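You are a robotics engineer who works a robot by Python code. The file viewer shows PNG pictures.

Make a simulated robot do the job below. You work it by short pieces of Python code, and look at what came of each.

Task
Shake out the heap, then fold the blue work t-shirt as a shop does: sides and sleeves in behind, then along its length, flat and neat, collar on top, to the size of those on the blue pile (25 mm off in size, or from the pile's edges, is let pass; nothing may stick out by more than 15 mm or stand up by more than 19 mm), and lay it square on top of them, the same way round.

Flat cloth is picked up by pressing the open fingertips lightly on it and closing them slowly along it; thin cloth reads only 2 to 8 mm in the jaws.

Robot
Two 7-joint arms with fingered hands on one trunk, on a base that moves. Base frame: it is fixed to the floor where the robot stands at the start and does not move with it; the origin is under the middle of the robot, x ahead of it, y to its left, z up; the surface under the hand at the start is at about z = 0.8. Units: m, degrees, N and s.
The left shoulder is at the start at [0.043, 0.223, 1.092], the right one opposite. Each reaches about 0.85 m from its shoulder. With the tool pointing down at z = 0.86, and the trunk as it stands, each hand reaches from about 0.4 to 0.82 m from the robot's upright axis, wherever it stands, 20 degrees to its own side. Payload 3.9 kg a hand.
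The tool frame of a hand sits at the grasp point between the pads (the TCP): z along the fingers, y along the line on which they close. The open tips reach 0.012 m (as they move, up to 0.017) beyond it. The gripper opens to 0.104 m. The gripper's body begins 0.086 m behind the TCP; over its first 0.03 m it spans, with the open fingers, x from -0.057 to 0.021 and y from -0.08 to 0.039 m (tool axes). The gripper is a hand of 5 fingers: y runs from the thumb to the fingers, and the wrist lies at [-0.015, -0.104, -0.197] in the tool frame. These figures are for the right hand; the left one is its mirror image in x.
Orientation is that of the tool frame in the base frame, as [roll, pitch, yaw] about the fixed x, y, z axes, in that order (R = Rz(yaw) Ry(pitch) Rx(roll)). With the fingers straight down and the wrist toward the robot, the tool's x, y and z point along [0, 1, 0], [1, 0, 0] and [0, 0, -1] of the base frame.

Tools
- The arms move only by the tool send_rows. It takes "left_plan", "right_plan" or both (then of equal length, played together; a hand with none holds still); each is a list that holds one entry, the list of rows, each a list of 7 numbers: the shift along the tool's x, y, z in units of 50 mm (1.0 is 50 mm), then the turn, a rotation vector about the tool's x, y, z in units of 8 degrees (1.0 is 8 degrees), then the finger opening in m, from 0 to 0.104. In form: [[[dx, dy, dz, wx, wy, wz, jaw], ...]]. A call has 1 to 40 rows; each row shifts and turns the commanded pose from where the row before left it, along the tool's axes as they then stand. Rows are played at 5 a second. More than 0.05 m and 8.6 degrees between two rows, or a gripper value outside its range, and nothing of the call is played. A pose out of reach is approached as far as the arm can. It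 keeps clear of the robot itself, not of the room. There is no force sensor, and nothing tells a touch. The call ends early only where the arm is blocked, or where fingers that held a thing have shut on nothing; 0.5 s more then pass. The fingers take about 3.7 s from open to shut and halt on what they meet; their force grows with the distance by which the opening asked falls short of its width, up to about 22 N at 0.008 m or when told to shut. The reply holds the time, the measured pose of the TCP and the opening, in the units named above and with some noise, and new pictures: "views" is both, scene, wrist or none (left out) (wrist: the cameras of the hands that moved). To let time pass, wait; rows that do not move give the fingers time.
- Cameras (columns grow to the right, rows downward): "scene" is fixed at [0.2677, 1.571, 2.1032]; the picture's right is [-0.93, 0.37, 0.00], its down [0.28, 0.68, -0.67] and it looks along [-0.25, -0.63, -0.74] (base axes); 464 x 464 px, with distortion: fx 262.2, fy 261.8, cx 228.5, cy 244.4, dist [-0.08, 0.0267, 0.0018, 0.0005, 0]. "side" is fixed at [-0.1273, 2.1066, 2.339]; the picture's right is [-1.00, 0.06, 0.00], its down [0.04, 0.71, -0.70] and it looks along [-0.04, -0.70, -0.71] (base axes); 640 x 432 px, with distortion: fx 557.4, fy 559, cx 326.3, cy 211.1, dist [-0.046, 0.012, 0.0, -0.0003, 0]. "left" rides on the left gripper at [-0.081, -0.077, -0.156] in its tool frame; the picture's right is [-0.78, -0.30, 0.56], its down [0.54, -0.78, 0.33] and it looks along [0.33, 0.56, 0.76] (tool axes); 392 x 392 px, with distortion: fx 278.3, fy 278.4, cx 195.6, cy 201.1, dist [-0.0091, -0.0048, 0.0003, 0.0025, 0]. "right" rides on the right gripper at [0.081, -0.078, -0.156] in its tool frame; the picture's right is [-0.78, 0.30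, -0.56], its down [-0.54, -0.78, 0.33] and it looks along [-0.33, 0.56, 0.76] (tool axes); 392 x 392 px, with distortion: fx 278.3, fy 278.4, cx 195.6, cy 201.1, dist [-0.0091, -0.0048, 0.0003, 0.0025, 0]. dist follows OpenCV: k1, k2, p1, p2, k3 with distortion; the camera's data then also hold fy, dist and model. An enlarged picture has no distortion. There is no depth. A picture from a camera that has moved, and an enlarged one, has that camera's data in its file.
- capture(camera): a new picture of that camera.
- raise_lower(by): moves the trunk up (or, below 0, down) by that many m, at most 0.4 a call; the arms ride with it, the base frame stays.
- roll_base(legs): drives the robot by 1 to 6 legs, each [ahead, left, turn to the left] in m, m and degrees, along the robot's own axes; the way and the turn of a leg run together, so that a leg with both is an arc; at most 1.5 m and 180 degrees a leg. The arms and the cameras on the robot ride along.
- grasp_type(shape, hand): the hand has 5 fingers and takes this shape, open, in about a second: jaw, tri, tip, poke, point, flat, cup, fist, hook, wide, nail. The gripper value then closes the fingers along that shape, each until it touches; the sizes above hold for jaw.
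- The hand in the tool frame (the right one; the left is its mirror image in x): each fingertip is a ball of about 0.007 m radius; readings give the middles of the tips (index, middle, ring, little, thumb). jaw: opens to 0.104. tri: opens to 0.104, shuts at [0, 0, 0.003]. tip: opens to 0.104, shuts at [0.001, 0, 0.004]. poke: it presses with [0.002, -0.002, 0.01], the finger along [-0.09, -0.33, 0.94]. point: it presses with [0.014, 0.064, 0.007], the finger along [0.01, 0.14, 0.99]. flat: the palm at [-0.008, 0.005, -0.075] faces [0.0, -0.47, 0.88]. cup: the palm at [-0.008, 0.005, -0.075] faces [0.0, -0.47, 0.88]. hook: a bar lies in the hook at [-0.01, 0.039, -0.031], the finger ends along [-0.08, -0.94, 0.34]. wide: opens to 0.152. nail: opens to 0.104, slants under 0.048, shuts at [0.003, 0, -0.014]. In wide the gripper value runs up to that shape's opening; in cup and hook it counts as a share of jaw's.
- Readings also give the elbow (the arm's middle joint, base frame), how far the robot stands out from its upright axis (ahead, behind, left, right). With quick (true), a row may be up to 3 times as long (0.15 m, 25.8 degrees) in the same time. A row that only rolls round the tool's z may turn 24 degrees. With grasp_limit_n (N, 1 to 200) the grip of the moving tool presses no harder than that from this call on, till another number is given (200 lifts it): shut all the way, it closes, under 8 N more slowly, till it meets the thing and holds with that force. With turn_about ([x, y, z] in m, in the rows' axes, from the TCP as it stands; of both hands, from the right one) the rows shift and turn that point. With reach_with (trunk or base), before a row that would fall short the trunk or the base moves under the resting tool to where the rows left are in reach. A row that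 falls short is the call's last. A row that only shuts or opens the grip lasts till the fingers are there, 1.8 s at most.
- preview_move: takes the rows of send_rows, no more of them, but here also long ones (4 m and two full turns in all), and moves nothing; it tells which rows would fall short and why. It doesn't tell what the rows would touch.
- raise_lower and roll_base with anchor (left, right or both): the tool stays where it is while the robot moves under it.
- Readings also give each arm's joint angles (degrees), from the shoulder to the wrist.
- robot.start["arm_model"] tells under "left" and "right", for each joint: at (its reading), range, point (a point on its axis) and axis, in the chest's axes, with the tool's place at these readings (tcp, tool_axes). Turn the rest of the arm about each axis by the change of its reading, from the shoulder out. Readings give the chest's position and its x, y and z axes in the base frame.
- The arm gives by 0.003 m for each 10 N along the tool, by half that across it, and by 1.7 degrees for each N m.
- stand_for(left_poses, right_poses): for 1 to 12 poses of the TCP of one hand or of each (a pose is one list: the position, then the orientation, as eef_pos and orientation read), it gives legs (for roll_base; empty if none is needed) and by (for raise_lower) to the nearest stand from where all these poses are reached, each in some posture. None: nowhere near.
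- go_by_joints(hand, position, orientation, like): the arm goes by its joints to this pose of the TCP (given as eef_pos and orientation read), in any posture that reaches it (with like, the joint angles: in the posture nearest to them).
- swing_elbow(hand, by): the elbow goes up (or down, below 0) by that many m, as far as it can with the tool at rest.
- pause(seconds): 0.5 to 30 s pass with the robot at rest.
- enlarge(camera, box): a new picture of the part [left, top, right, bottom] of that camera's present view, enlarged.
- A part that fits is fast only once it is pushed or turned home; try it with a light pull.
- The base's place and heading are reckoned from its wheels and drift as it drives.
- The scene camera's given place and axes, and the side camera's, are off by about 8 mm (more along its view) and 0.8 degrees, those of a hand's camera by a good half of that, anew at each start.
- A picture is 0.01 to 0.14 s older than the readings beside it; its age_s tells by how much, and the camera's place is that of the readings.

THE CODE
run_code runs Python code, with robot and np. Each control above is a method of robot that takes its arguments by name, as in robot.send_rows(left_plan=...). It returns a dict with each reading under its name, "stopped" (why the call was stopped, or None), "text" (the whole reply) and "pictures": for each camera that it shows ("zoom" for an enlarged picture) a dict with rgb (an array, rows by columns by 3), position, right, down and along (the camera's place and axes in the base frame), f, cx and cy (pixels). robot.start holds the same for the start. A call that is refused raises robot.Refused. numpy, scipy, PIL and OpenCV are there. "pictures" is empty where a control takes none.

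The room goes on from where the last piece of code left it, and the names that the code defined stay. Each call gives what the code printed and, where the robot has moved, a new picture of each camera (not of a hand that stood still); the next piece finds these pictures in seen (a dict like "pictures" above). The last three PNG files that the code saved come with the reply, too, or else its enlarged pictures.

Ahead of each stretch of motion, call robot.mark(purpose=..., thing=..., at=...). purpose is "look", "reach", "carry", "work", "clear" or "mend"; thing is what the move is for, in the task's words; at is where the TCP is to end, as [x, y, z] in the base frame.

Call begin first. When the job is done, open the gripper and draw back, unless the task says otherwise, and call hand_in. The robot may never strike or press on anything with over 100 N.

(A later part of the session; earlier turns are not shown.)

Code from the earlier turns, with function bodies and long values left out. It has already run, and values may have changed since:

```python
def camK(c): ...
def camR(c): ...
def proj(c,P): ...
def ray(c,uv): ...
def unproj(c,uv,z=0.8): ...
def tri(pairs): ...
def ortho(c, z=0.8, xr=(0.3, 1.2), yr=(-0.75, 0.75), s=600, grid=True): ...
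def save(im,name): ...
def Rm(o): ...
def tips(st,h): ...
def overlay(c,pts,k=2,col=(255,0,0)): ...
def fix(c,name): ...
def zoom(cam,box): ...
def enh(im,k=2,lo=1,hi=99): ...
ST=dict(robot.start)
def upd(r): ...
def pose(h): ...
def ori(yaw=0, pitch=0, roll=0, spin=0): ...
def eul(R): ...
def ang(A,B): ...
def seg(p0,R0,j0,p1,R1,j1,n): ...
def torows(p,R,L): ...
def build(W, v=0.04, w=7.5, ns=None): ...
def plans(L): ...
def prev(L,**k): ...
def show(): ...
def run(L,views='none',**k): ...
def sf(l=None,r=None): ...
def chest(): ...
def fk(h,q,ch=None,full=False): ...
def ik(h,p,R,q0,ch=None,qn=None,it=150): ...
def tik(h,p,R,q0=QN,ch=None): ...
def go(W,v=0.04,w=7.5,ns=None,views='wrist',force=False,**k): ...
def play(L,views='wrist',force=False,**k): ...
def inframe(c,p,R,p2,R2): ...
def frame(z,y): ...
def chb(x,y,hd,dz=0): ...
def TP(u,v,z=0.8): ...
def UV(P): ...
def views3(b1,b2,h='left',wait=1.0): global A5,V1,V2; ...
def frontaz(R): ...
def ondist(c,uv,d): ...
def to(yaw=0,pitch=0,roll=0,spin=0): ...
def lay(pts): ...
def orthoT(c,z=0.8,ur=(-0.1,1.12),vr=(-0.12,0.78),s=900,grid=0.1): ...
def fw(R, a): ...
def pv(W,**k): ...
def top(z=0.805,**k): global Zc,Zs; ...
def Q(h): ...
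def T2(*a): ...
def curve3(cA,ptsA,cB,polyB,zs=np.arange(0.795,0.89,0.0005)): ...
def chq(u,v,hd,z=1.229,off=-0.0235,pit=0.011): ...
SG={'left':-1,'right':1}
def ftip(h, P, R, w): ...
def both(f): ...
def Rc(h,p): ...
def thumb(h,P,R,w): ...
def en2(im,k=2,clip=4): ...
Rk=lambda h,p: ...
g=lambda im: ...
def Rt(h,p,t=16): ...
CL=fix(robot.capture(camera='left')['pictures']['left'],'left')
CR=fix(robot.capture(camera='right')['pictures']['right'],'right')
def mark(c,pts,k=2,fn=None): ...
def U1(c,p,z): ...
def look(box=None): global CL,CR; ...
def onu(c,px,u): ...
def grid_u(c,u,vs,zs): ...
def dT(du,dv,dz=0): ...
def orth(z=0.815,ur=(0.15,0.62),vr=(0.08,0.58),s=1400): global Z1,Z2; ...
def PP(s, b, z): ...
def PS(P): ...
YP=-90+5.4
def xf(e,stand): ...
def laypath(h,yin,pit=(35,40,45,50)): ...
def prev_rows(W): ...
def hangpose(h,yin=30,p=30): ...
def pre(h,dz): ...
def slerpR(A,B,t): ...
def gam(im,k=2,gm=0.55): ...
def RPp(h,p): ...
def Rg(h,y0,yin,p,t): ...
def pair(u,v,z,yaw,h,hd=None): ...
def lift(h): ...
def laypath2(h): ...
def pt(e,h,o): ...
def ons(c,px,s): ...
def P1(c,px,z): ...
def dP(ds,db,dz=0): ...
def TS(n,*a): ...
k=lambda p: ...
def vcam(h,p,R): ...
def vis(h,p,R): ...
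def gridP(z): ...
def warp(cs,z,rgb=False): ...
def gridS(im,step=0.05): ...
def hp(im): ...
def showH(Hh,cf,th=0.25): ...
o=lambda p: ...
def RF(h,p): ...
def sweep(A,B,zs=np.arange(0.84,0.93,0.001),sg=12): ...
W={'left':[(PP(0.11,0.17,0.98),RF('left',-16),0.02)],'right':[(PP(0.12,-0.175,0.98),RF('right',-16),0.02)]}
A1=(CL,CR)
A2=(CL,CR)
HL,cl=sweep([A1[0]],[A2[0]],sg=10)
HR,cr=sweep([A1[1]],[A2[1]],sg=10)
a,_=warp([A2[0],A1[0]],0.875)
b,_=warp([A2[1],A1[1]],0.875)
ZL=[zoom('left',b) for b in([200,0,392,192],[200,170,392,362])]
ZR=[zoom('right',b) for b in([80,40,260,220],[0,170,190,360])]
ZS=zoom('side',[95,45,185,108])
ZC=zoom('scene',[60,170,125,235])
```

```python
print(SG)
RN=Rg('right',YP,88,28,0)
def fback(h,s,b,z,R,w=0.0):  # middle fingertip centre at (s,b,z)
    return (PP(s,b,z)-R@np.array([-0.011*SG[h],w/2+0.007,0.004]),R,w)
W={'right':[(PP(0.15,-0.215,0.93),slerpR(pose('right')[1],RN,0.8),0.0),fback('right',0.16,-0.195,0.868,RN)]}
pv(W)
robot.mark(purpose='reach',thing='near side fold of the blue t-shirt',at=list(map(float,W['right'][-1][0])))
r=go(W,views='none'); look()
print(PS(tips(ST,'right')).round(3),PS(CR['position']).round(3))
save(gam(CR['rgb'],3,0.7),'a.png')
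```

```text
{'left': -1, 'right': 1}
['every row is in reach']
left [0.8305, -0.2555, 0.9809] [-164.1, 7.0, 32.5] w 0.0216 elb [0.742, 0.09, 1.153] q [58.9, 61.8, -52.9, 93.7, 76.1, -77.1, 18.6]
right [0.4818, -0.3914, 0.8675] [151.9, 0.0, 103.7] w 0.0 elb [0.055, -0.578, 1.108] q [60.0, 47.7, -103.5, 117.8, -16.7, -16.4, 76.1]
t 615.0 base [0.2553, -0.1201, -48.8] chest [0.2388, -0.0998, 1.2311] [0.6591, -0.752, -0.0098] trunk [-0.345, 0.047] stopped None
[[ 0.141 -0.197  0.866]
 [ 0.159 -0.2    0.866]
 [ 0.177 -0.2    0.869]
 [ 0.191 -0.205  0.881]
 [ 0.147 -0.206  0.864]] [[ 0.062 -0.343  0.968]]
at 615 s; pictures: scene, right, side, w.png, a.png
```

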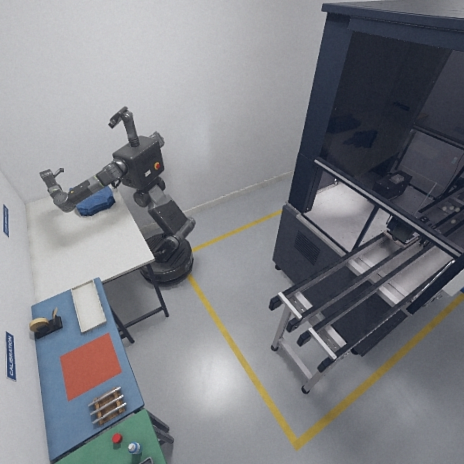

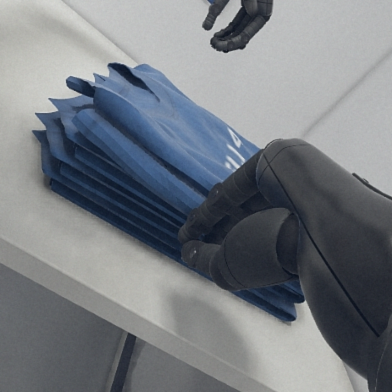

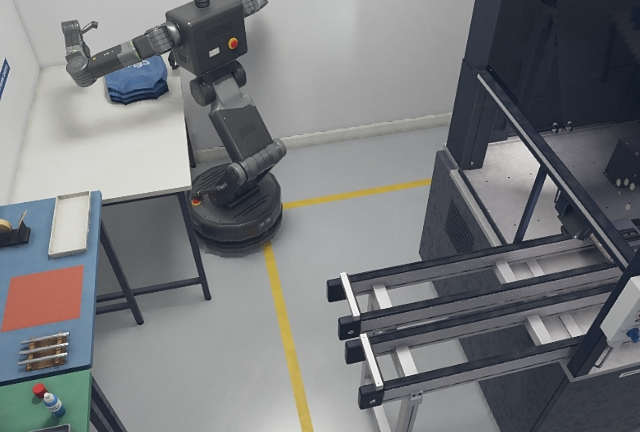

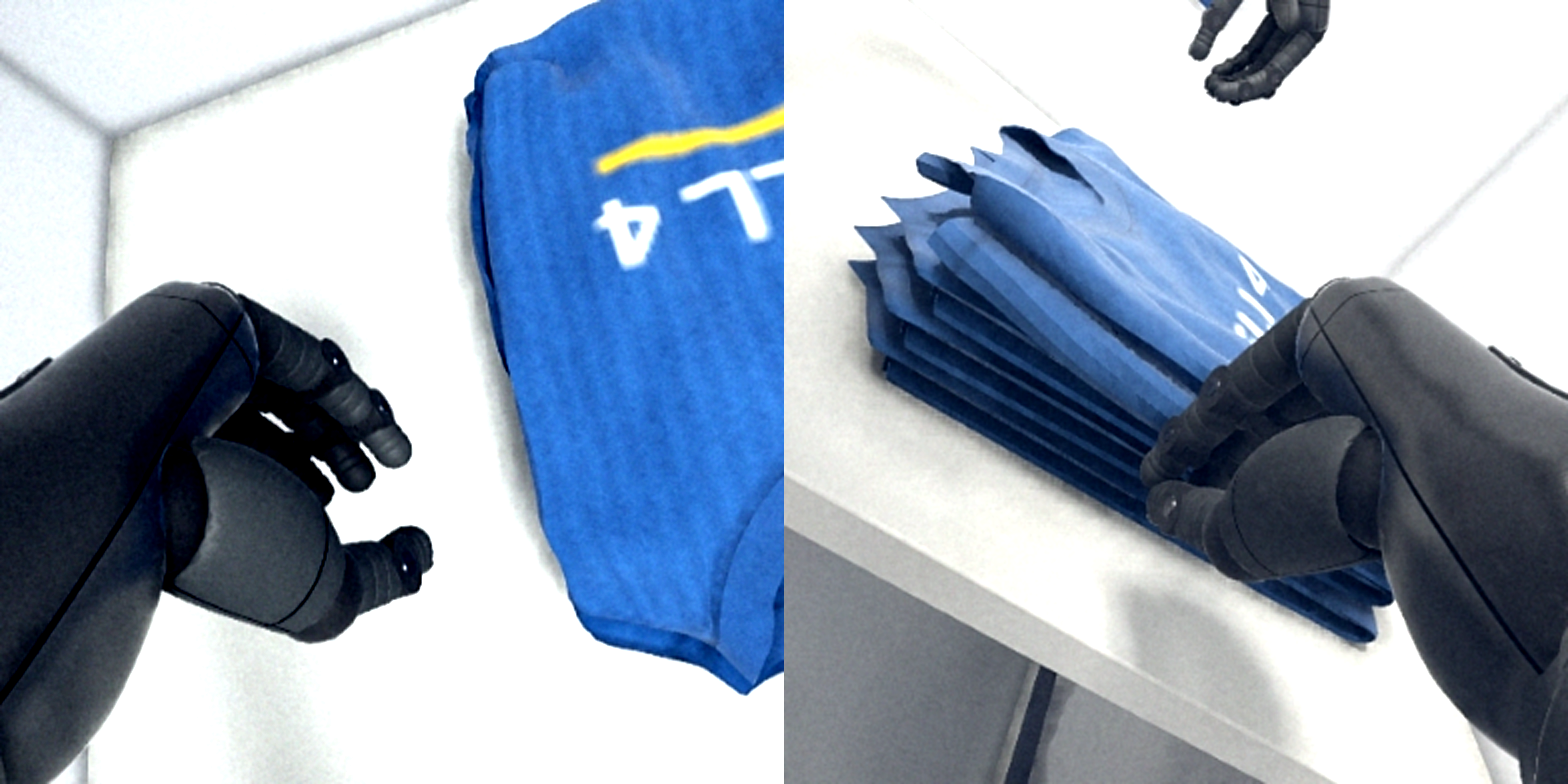

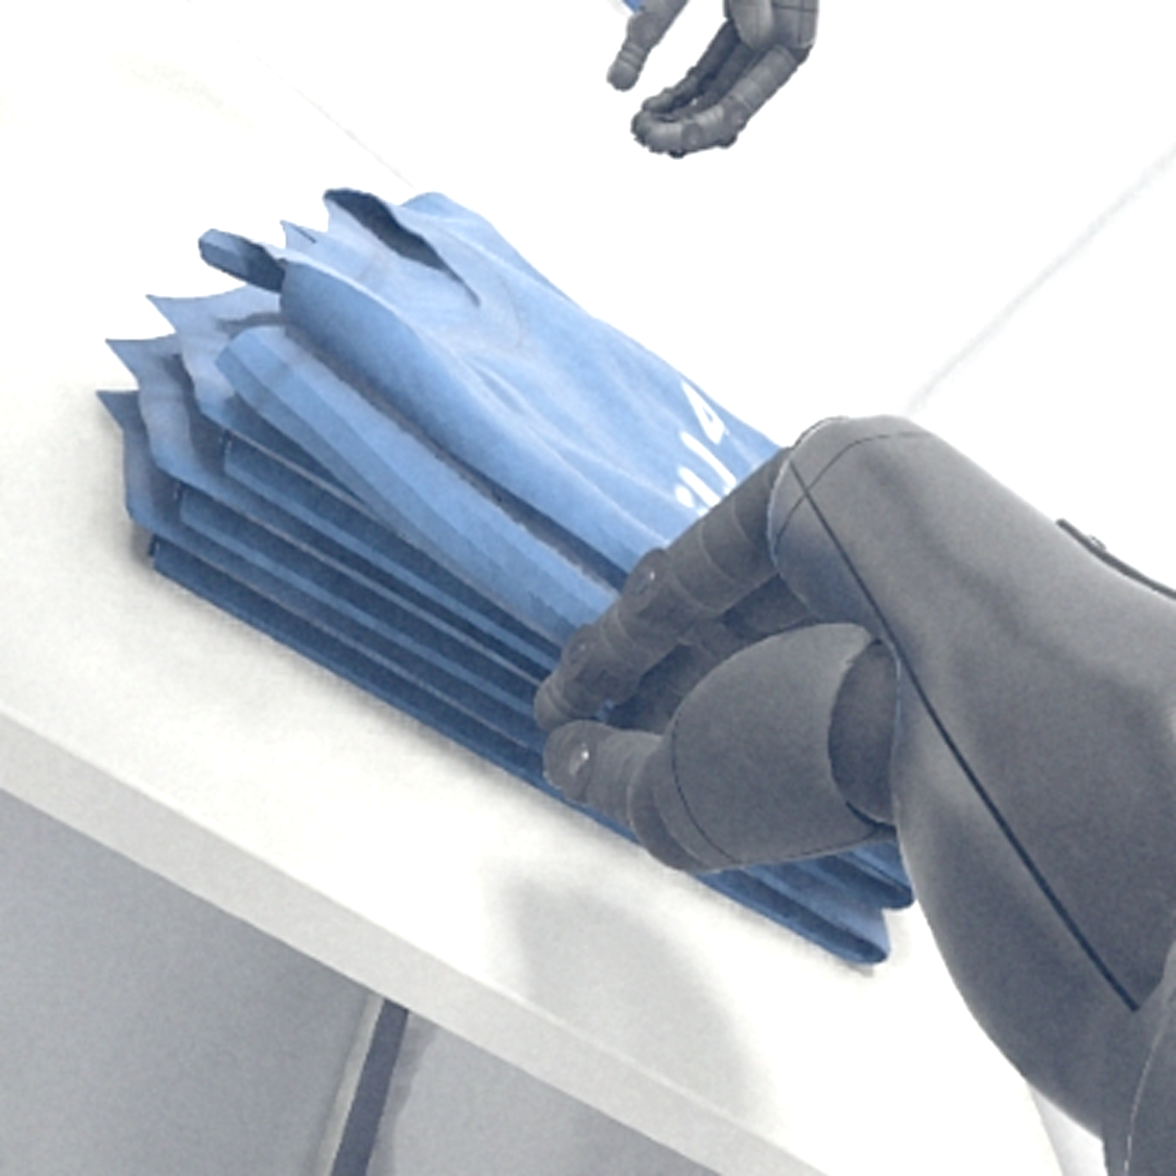

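```python
def onb(c,px,b,k=2):
    d=ray(c,np.array([px])/k)[0]; p=np.array(c['position']); a=PS(p)[0]; e=PS(p+d)[0]; t=(b-a[1])/(e[1]-a[1]); return (a+t*(e-a)).round(3)
B1=CR
for px in[(155,568),(350,685),(540,790),(878,962)]: print('pile bottom',PS(unproj(B1,np.array([px])/3,0.802)).round(3))
for n,px,b in[('pile top sh',(207,418),-0.143),('pile top edge',(400,545),-0.145),('pile top edge',(545,655),-0.145),('hem corner',(217,365),-0.147),('hem low',(380,512),-0.16),('hem low',(550,640),-0.162),('hem mid',(400,495),-0.163),('hem mid',(560,610),-0.164),('chest fold',(283,300),-0.135),('chest fold',(400,385),-0.147),('chest fold',(620,565),-0.15),('sh top',(285,258),-0.128),('sh top',(400,315),-0.13),('collar pt',(203,238),-0.08),('far collar',(328,192),0.07),('far sh',(432,193),0.11),('pile collar',(147,296),-0.08)]:
    print(n,onb(B1,px,b,3))
Z=zoom('right',[10,40,210,240]); save(gam(Z['rgb'],3,0.75),'a.png')
```

```text
pile bottom [[ 0.047 -0.138  0.802]]
pile bottom [[ 0.11  -0.142  0.802]]
pile bottom [[ 0.183 -0.142  0.802]]
pile bottom [[ 0.362 -0.135  0.802]]
pile top sh [ 0.039 -0.143  0.855]
pile top edge [ 0.096 -0.145  0.855]
pile top edge [ 0.149 -0.145  0.85 ]
hem corner [ 0.036 -0.147  0.87 ]
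hem low [ 0.084 -0.16   0.868]
hem low [ 0.139 -0.162  0.865]
hem mid [ 0.085 -0.163  0.877]
hem mid [ 0.135 -0.164  0.875]
chest fold [ 0.04  -0.135  0.889]
chest fold [ 0.072 -0.147  0.893]
chest fold [ 0.144 -0.15   0.889]
sh top [ 0.035 -0.128  0.895]
sh top [ 0.063 -0.13   0.902]
collar pt [ 0.007 -0.08   0.869]
far collar [0.011 0.07  0.864]
far sh [0.046 0.11  0.885]
pile collar [ 0.001 -0.08   0.843]
at 615 s; pictures: a.png
```

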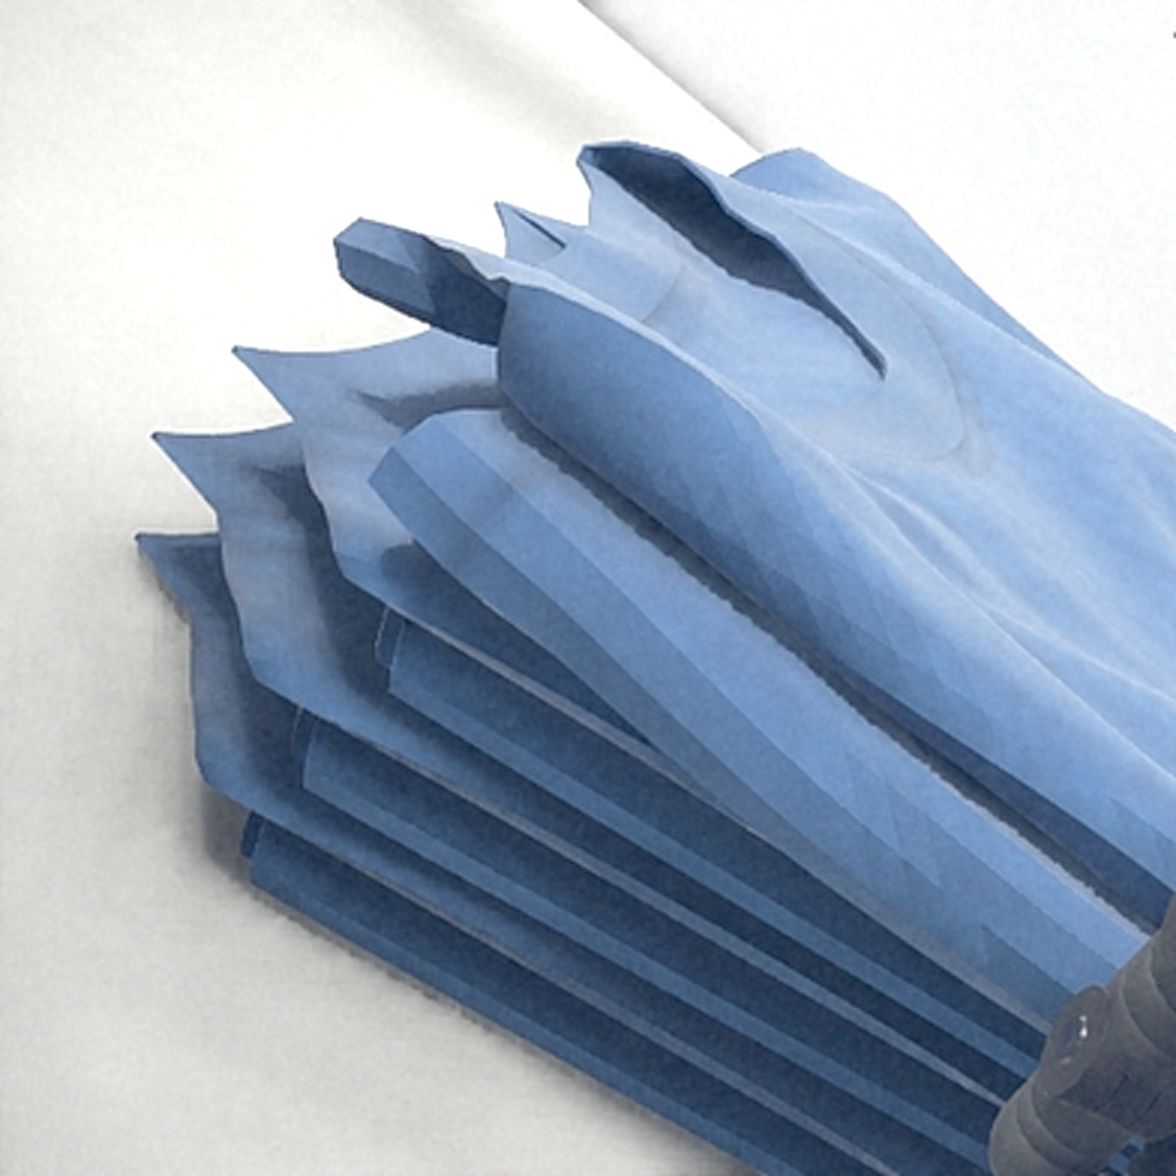

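```python
W={'right':[fback('right',0.16,-0.175,0.866,RN),fback('right',0.16,-0.144,0.866,RN)]}
robot.mark(purpose='work',thing='near side fold of the blue t-shirt',at=list(map(float,W['right'][-1][0])))
r=go(W,v=[0.012,0.006],views='none'); look()
print(PS(tips(ST,'right')).round(3))
save(gam(CR['rgb'],3,0.7),'a.png')
ZS=zoom('side',[95,45,185,108]); save(gam(ZS['rgb'],2,0.8),'b.png')
```

```text
left [0.8304, -0.2552, 0.9809] [-164.1, 7.0, 32.5] w 0.0216 elb [0.742, 0.09, 1.153] q [59.0, 61.8, -52.9, 93.7, 76.1, -77.1, 18.6]
right [0.5319, -0.3778, 0.868] [151.9, -0.1, 103.5] w 0.0 elb [0.111, -0.579, 1.104] q [63.5, 38.3, -105.0, 112.2, -13.4, -19.6, 77.8]
t 617.2 base [0.2553, -0.1201, -48.8] chest [0.2388, -0.0996, 1.2307] [0.6591, -0.752, -0.0097] trunk [-0.345, 0.047] stopped None
[[ 0.141 -0.146  0.866]
 [ 0.158 -0.147  0.866]
 [ 0.176 -0.153  0.868]
 [ 0.191 -0.157  0.88 ]
 [ 0.149 -0.15   0.867]]
at 618 s; pictures: scene, right, side, w.png, a.png, b.png
```

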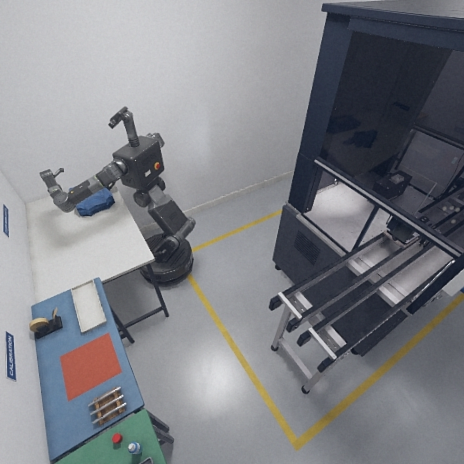

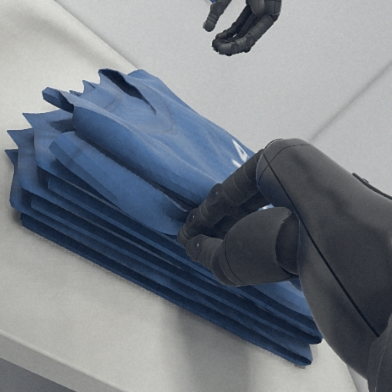

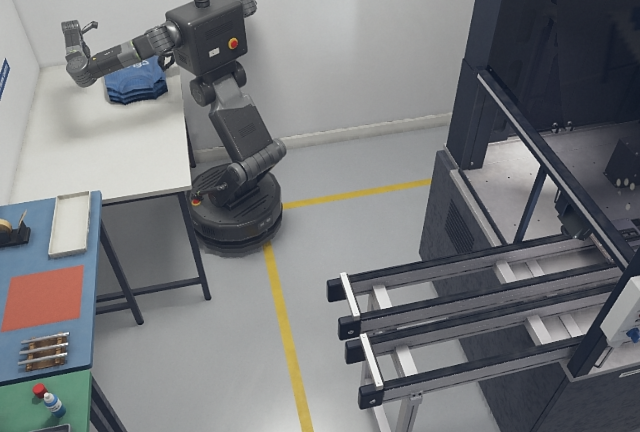

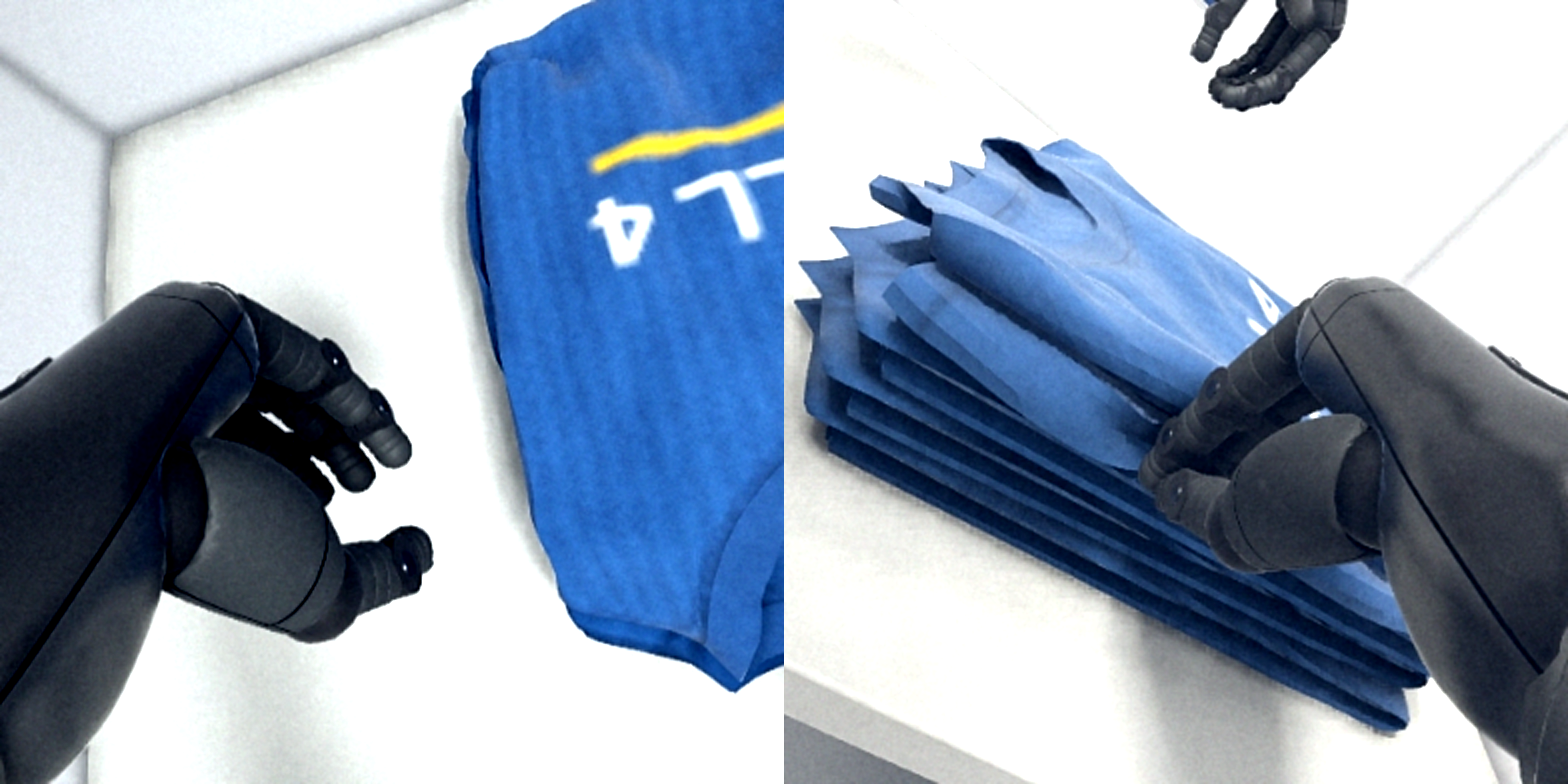

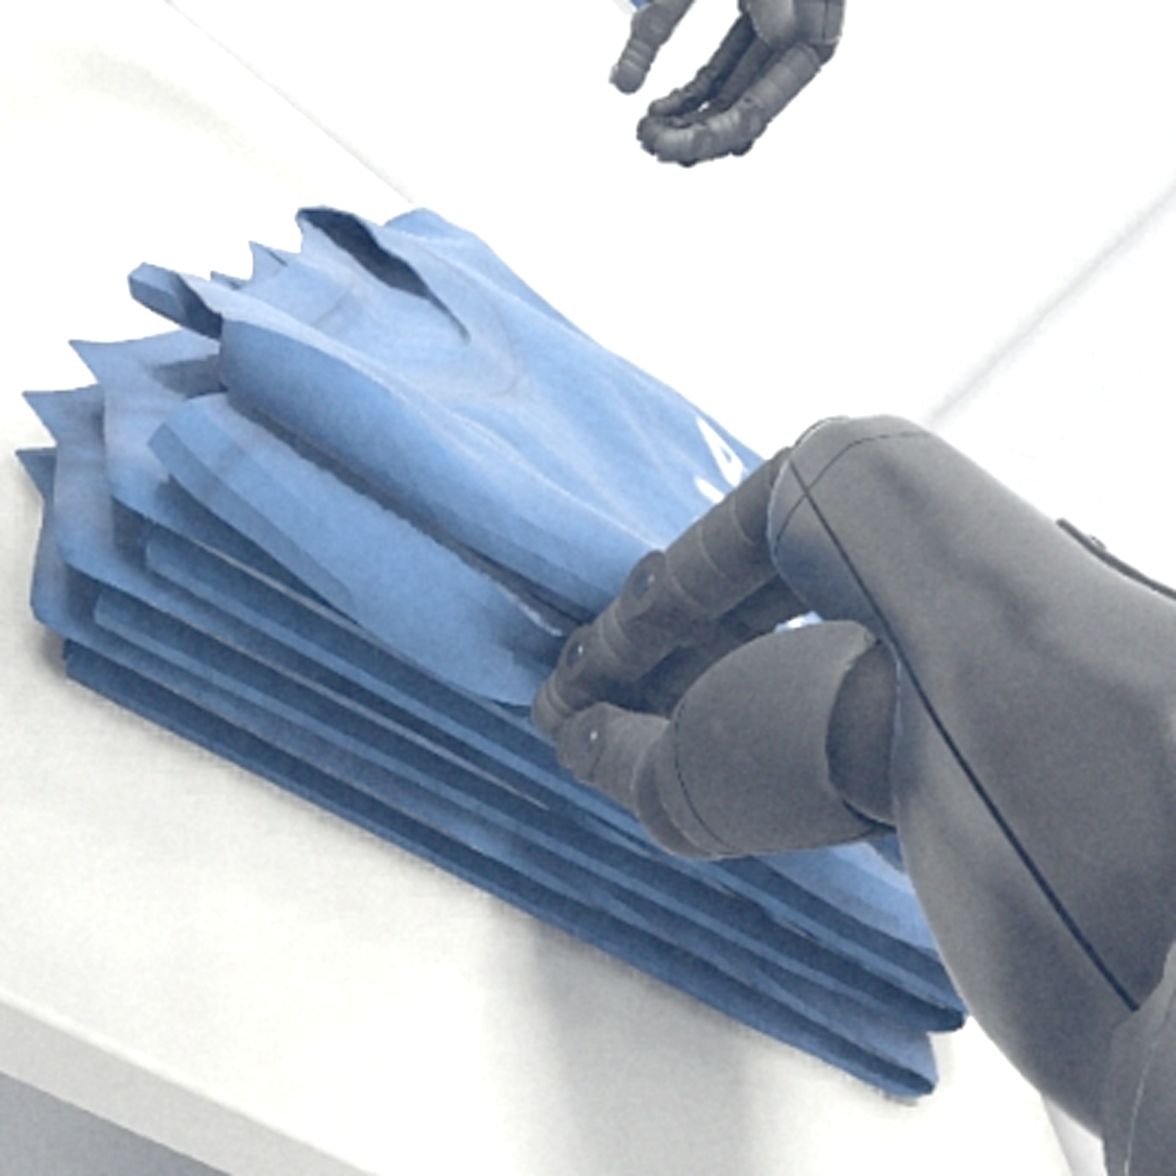

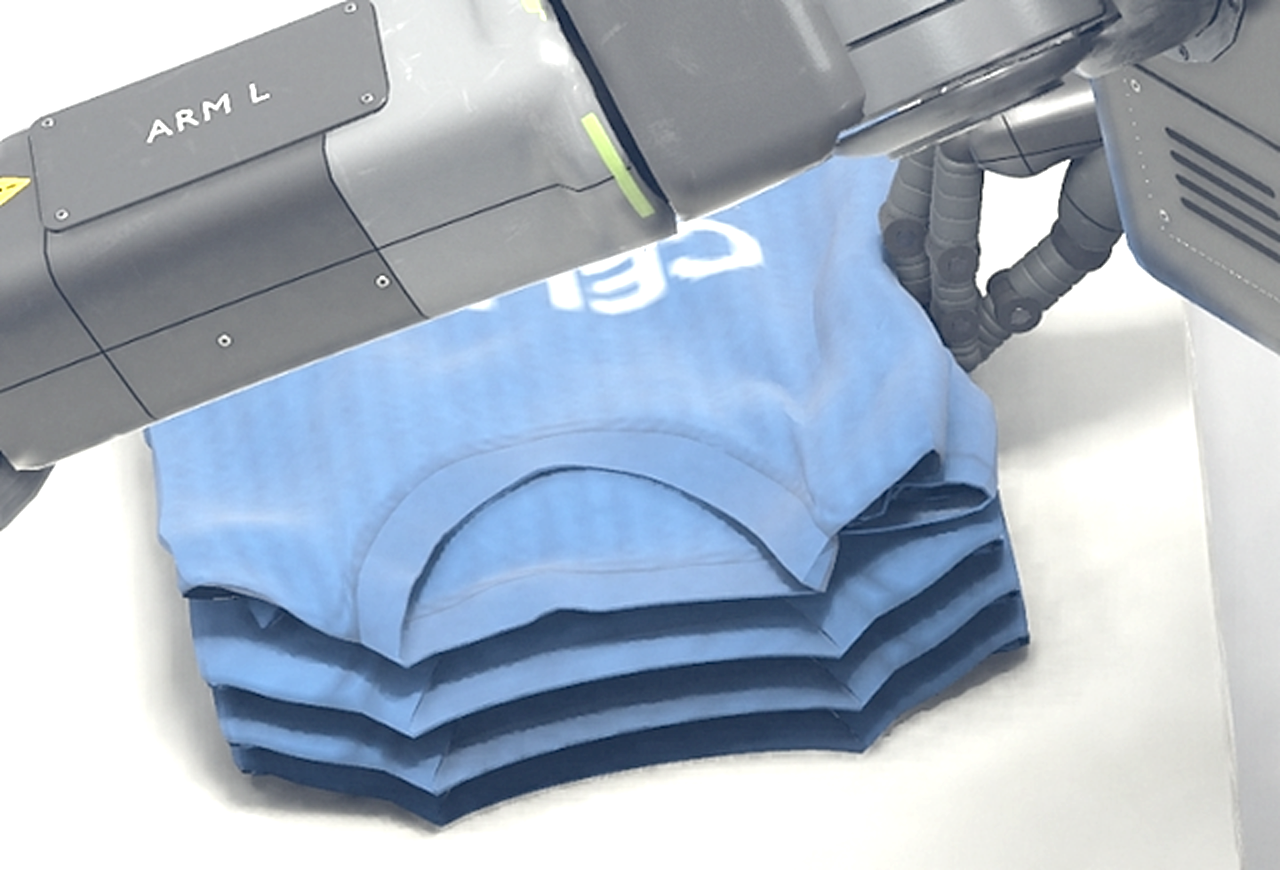

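```python
W={'right':[fback('right',0.16,-0.160,0.868,RN),fback('right',0.16,-0.182,0.870,RN)]}
robot.mark(purpose='work',thing='near side fold of the blue t-shirt',at=list(map(float,W['right'][-1][0])))
r=go(W,v=[0.008,0.012],views='none'); look()
print(PS(tips(ST,'right')).round(3))
save(gam(CR['rgb'],3,0.7),'a.png')
ZS=zoom('side',[95,45,185,108]); save(gam(ZS['rgb'],2,0.8),'b.png')
```

```text
left [0.8303, -0.2558, 0.9806] [-164.1, 7.0, 32.5] w 0.0216 elb [0.742, 0.089, 1.153] q [59.0, 61.7, -52.9, 93.7, 76.1, -77.1, 18.6]
right [0.4953, -0.3878, 0.8691] [151.9, 0.0, 103.5] w 0.0 elb [0.071, -0.58, 1.108] q [61.4, 45.2, -104.2, 116.7, -15.5, -17.7, 76.6]
t 619.9 base [0.2553, -0.1201, -48.8] chest [0.2388, -0.0998, 1.2307] [0.6591, -0.752, -0.0099] trunk [-0.345, 0.047] stopped None
[[ 0.14  -0.184  0.868]
 [ 0.159 -0.184  0.867]
 [ 0.176 -0.187  0.87 ]
 [ 0.191 -0.193  0.882]
 [ 0.149 -0.19   0.868]]
at 620 s; pictures: scene, right, side, w.png, a.png, b.png
```

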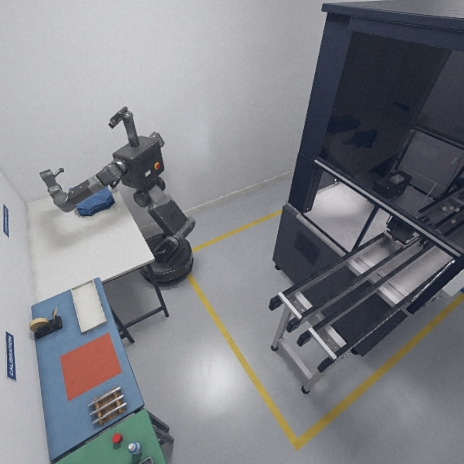

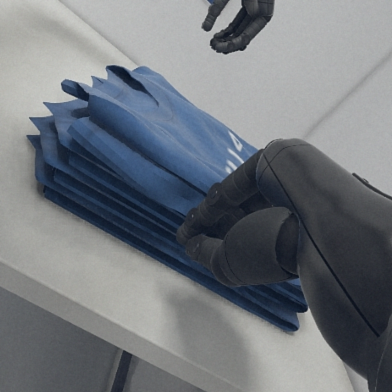

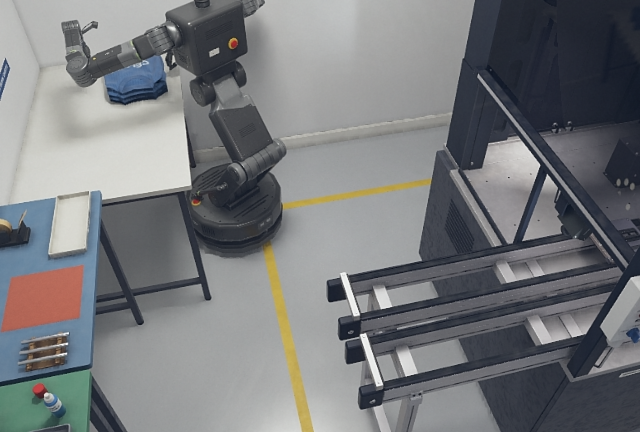

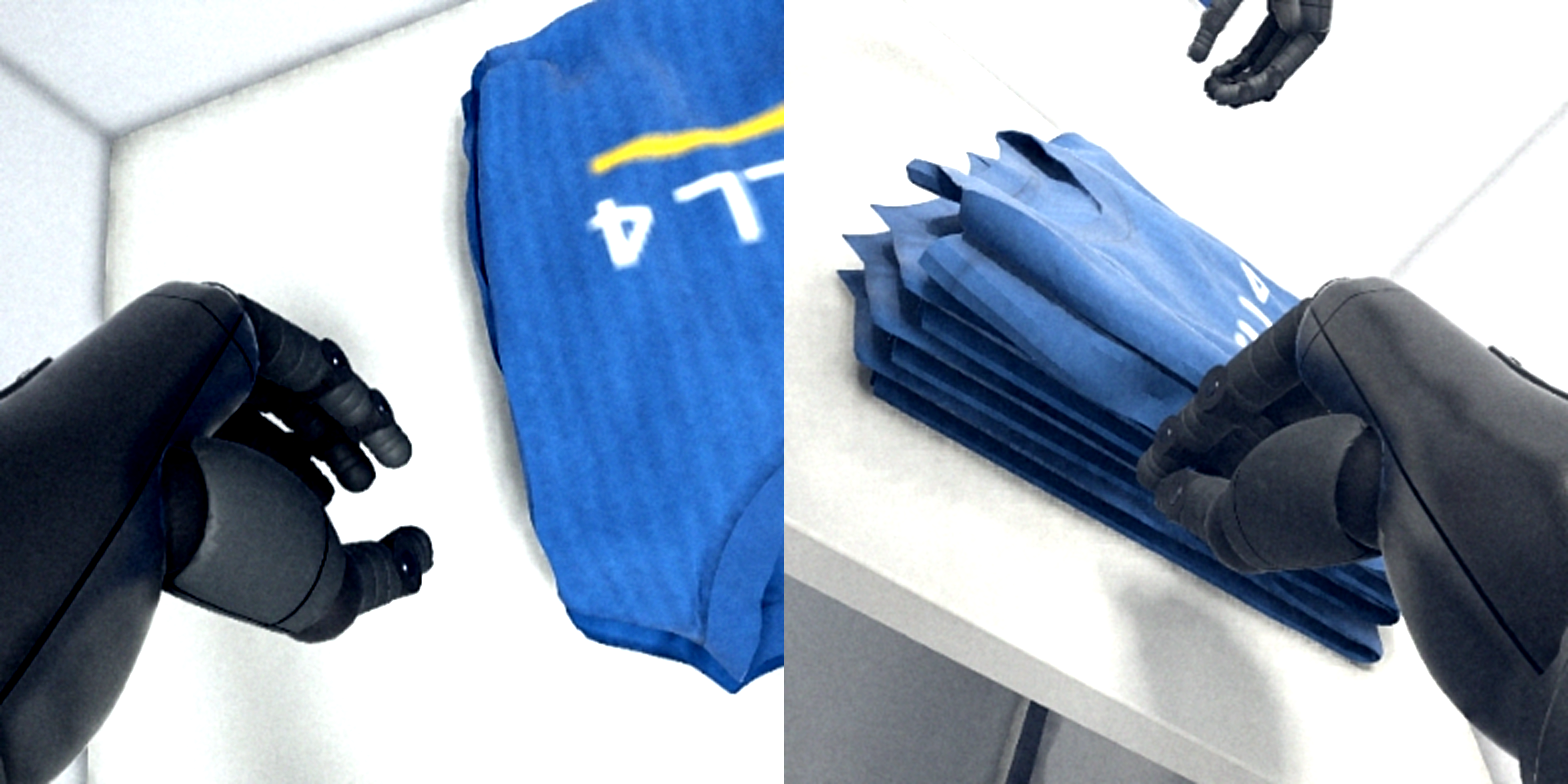

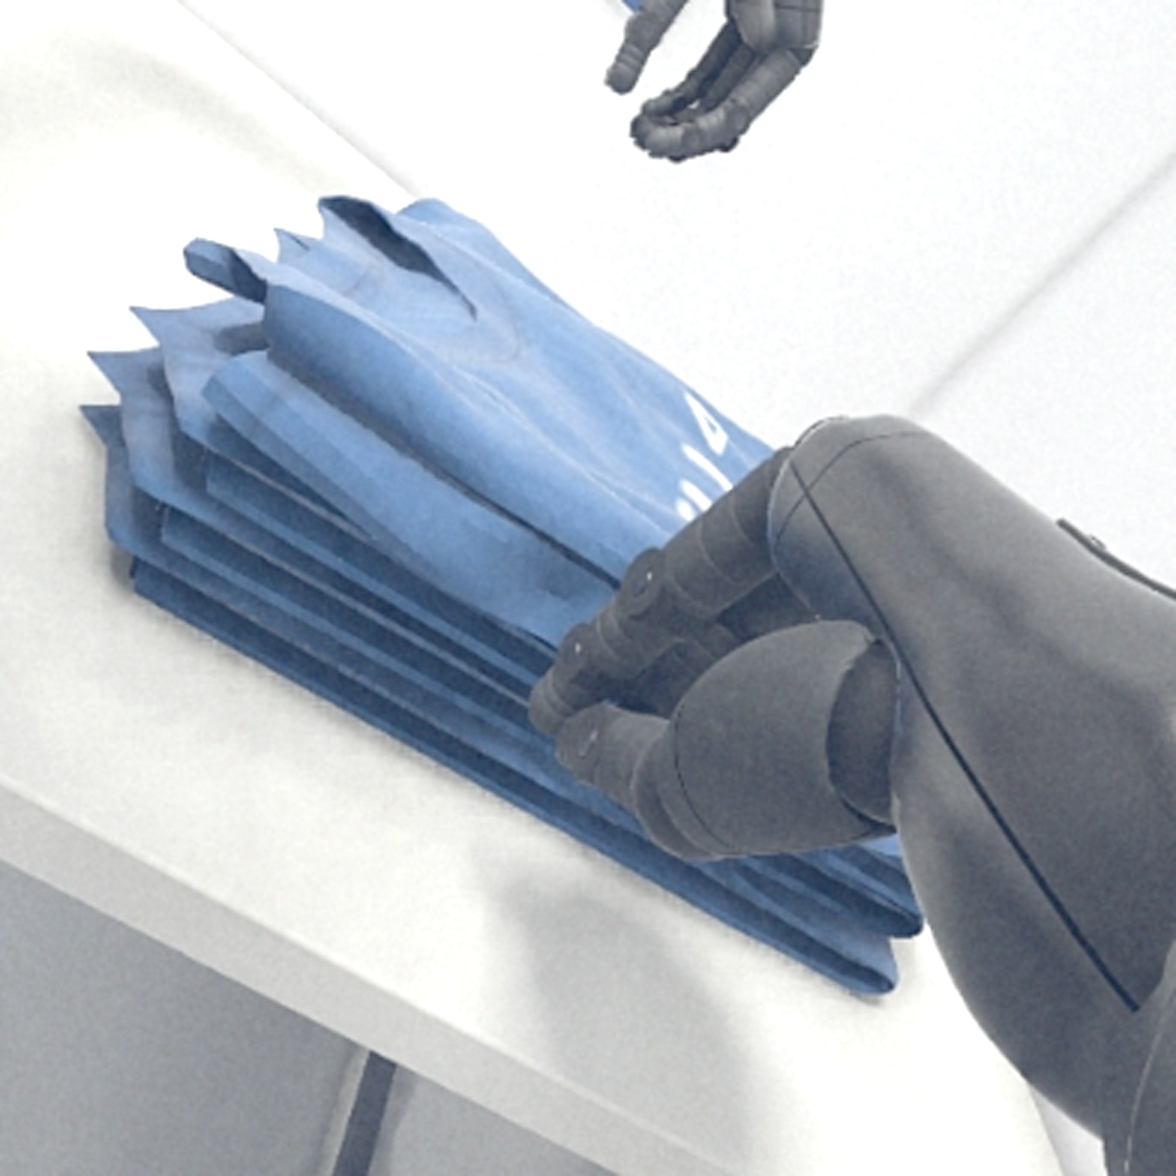

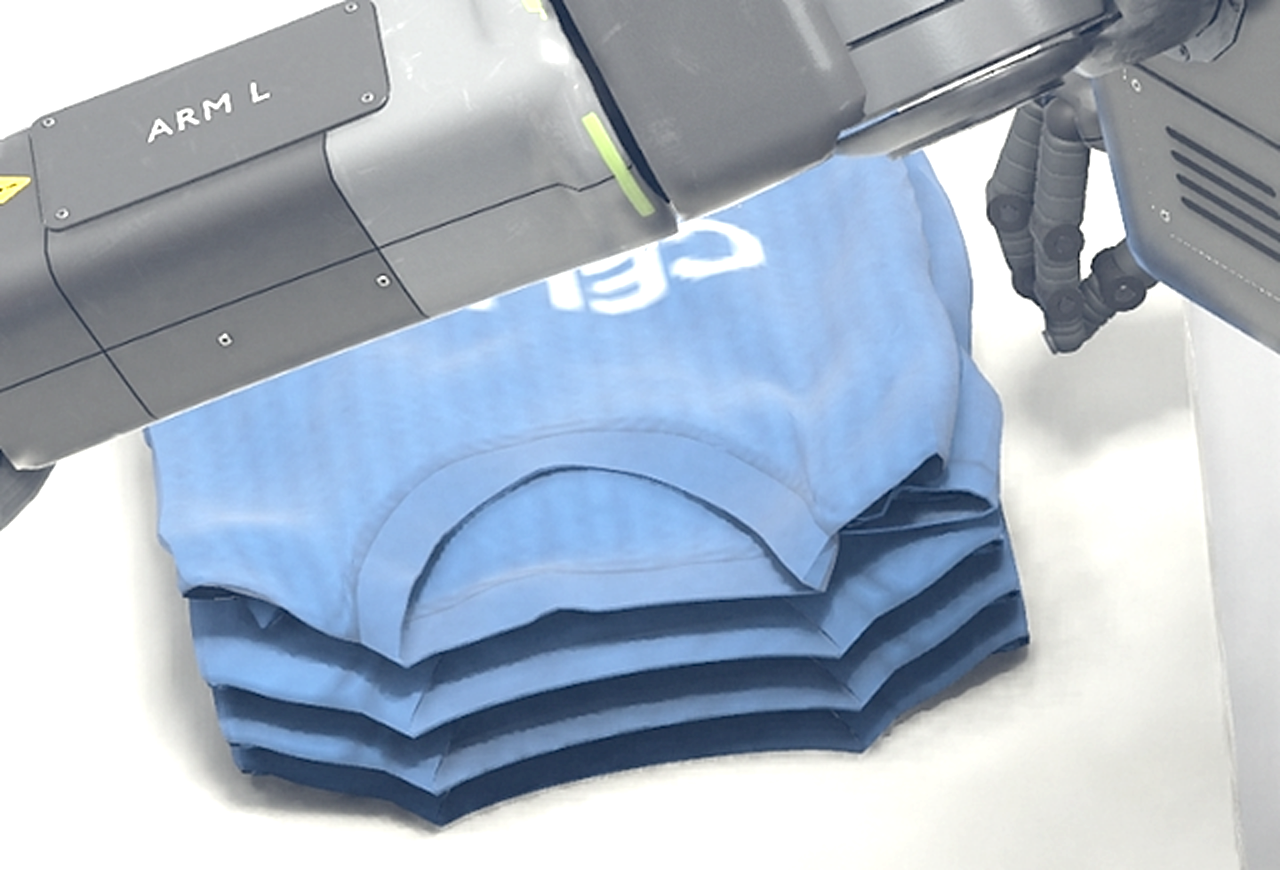

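```python
W={'right':[fback('right',0.098,-0.177,0.870,RN),fback('right',0.098,-0.1465,0.870,RN),fback('right',0.098,-0.1465,0.870,RN),fback('right',0.098,-0.176,0.871,RN),fback('right',0.222,-0.177,0.870,RN),fback('right',0.222,-0.147,0.870,RN),fback('right',0.222,-0.147,0.870,RN),fback('right',0.222,-0.18,0.872,RN)]}
robot.mark(purpose='work',thing='near side fold of the blue t-shirt',at=list(map(float,W['right'][-2][0])))
r=go(W,v=[0.025,0.006,0.01,0.012,0.03,0.006,0.01,0.012],views='none'); look()
print(PS(tips(ST,'right')).round(3))
save(gam(CR['rgb'],3,0.7),'a.png')
ZS=zoom('side',[95,45,185,108]); save(gam(ZS['rgb'],2,0.8),'b.png')
```

```text
left [0.8304, -0.2559, 0.9805] [-164.1, 7.0, 32.5] w 0.0216 elb [0.742, 0.089, 1.152] q [59.0, 61.8, -52.9, 93.7, 76.1, -77.1, 18.6]
right [0.5136, -0.4476, 0.8722] [151.9, -0.1, 103.5] w 0.0 elb [0.073, -0.587, 1.125] q [65.7, 45.8, -103.4, 107.6, -11.0, -6.9, 76.1]
t 625.9 base [0.2553, -0.1201, -48.8] chest [0.2389, -0.1, 1.2304] [0.6591, -0.7519, -0.0101] trunk [-0.345, 0.047] stopped None
[[ 0.204 -0.186  0.869]
 [ 0.222 -0.18   0.871]
 [ 0.238 -0.187  0.873]
 [ 0.253 -0.193  0.884]
 [ 0.214 -0.186  0.873]]
at 626 s; pictures: scene, right, side, w.png, a.png, b.png
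```

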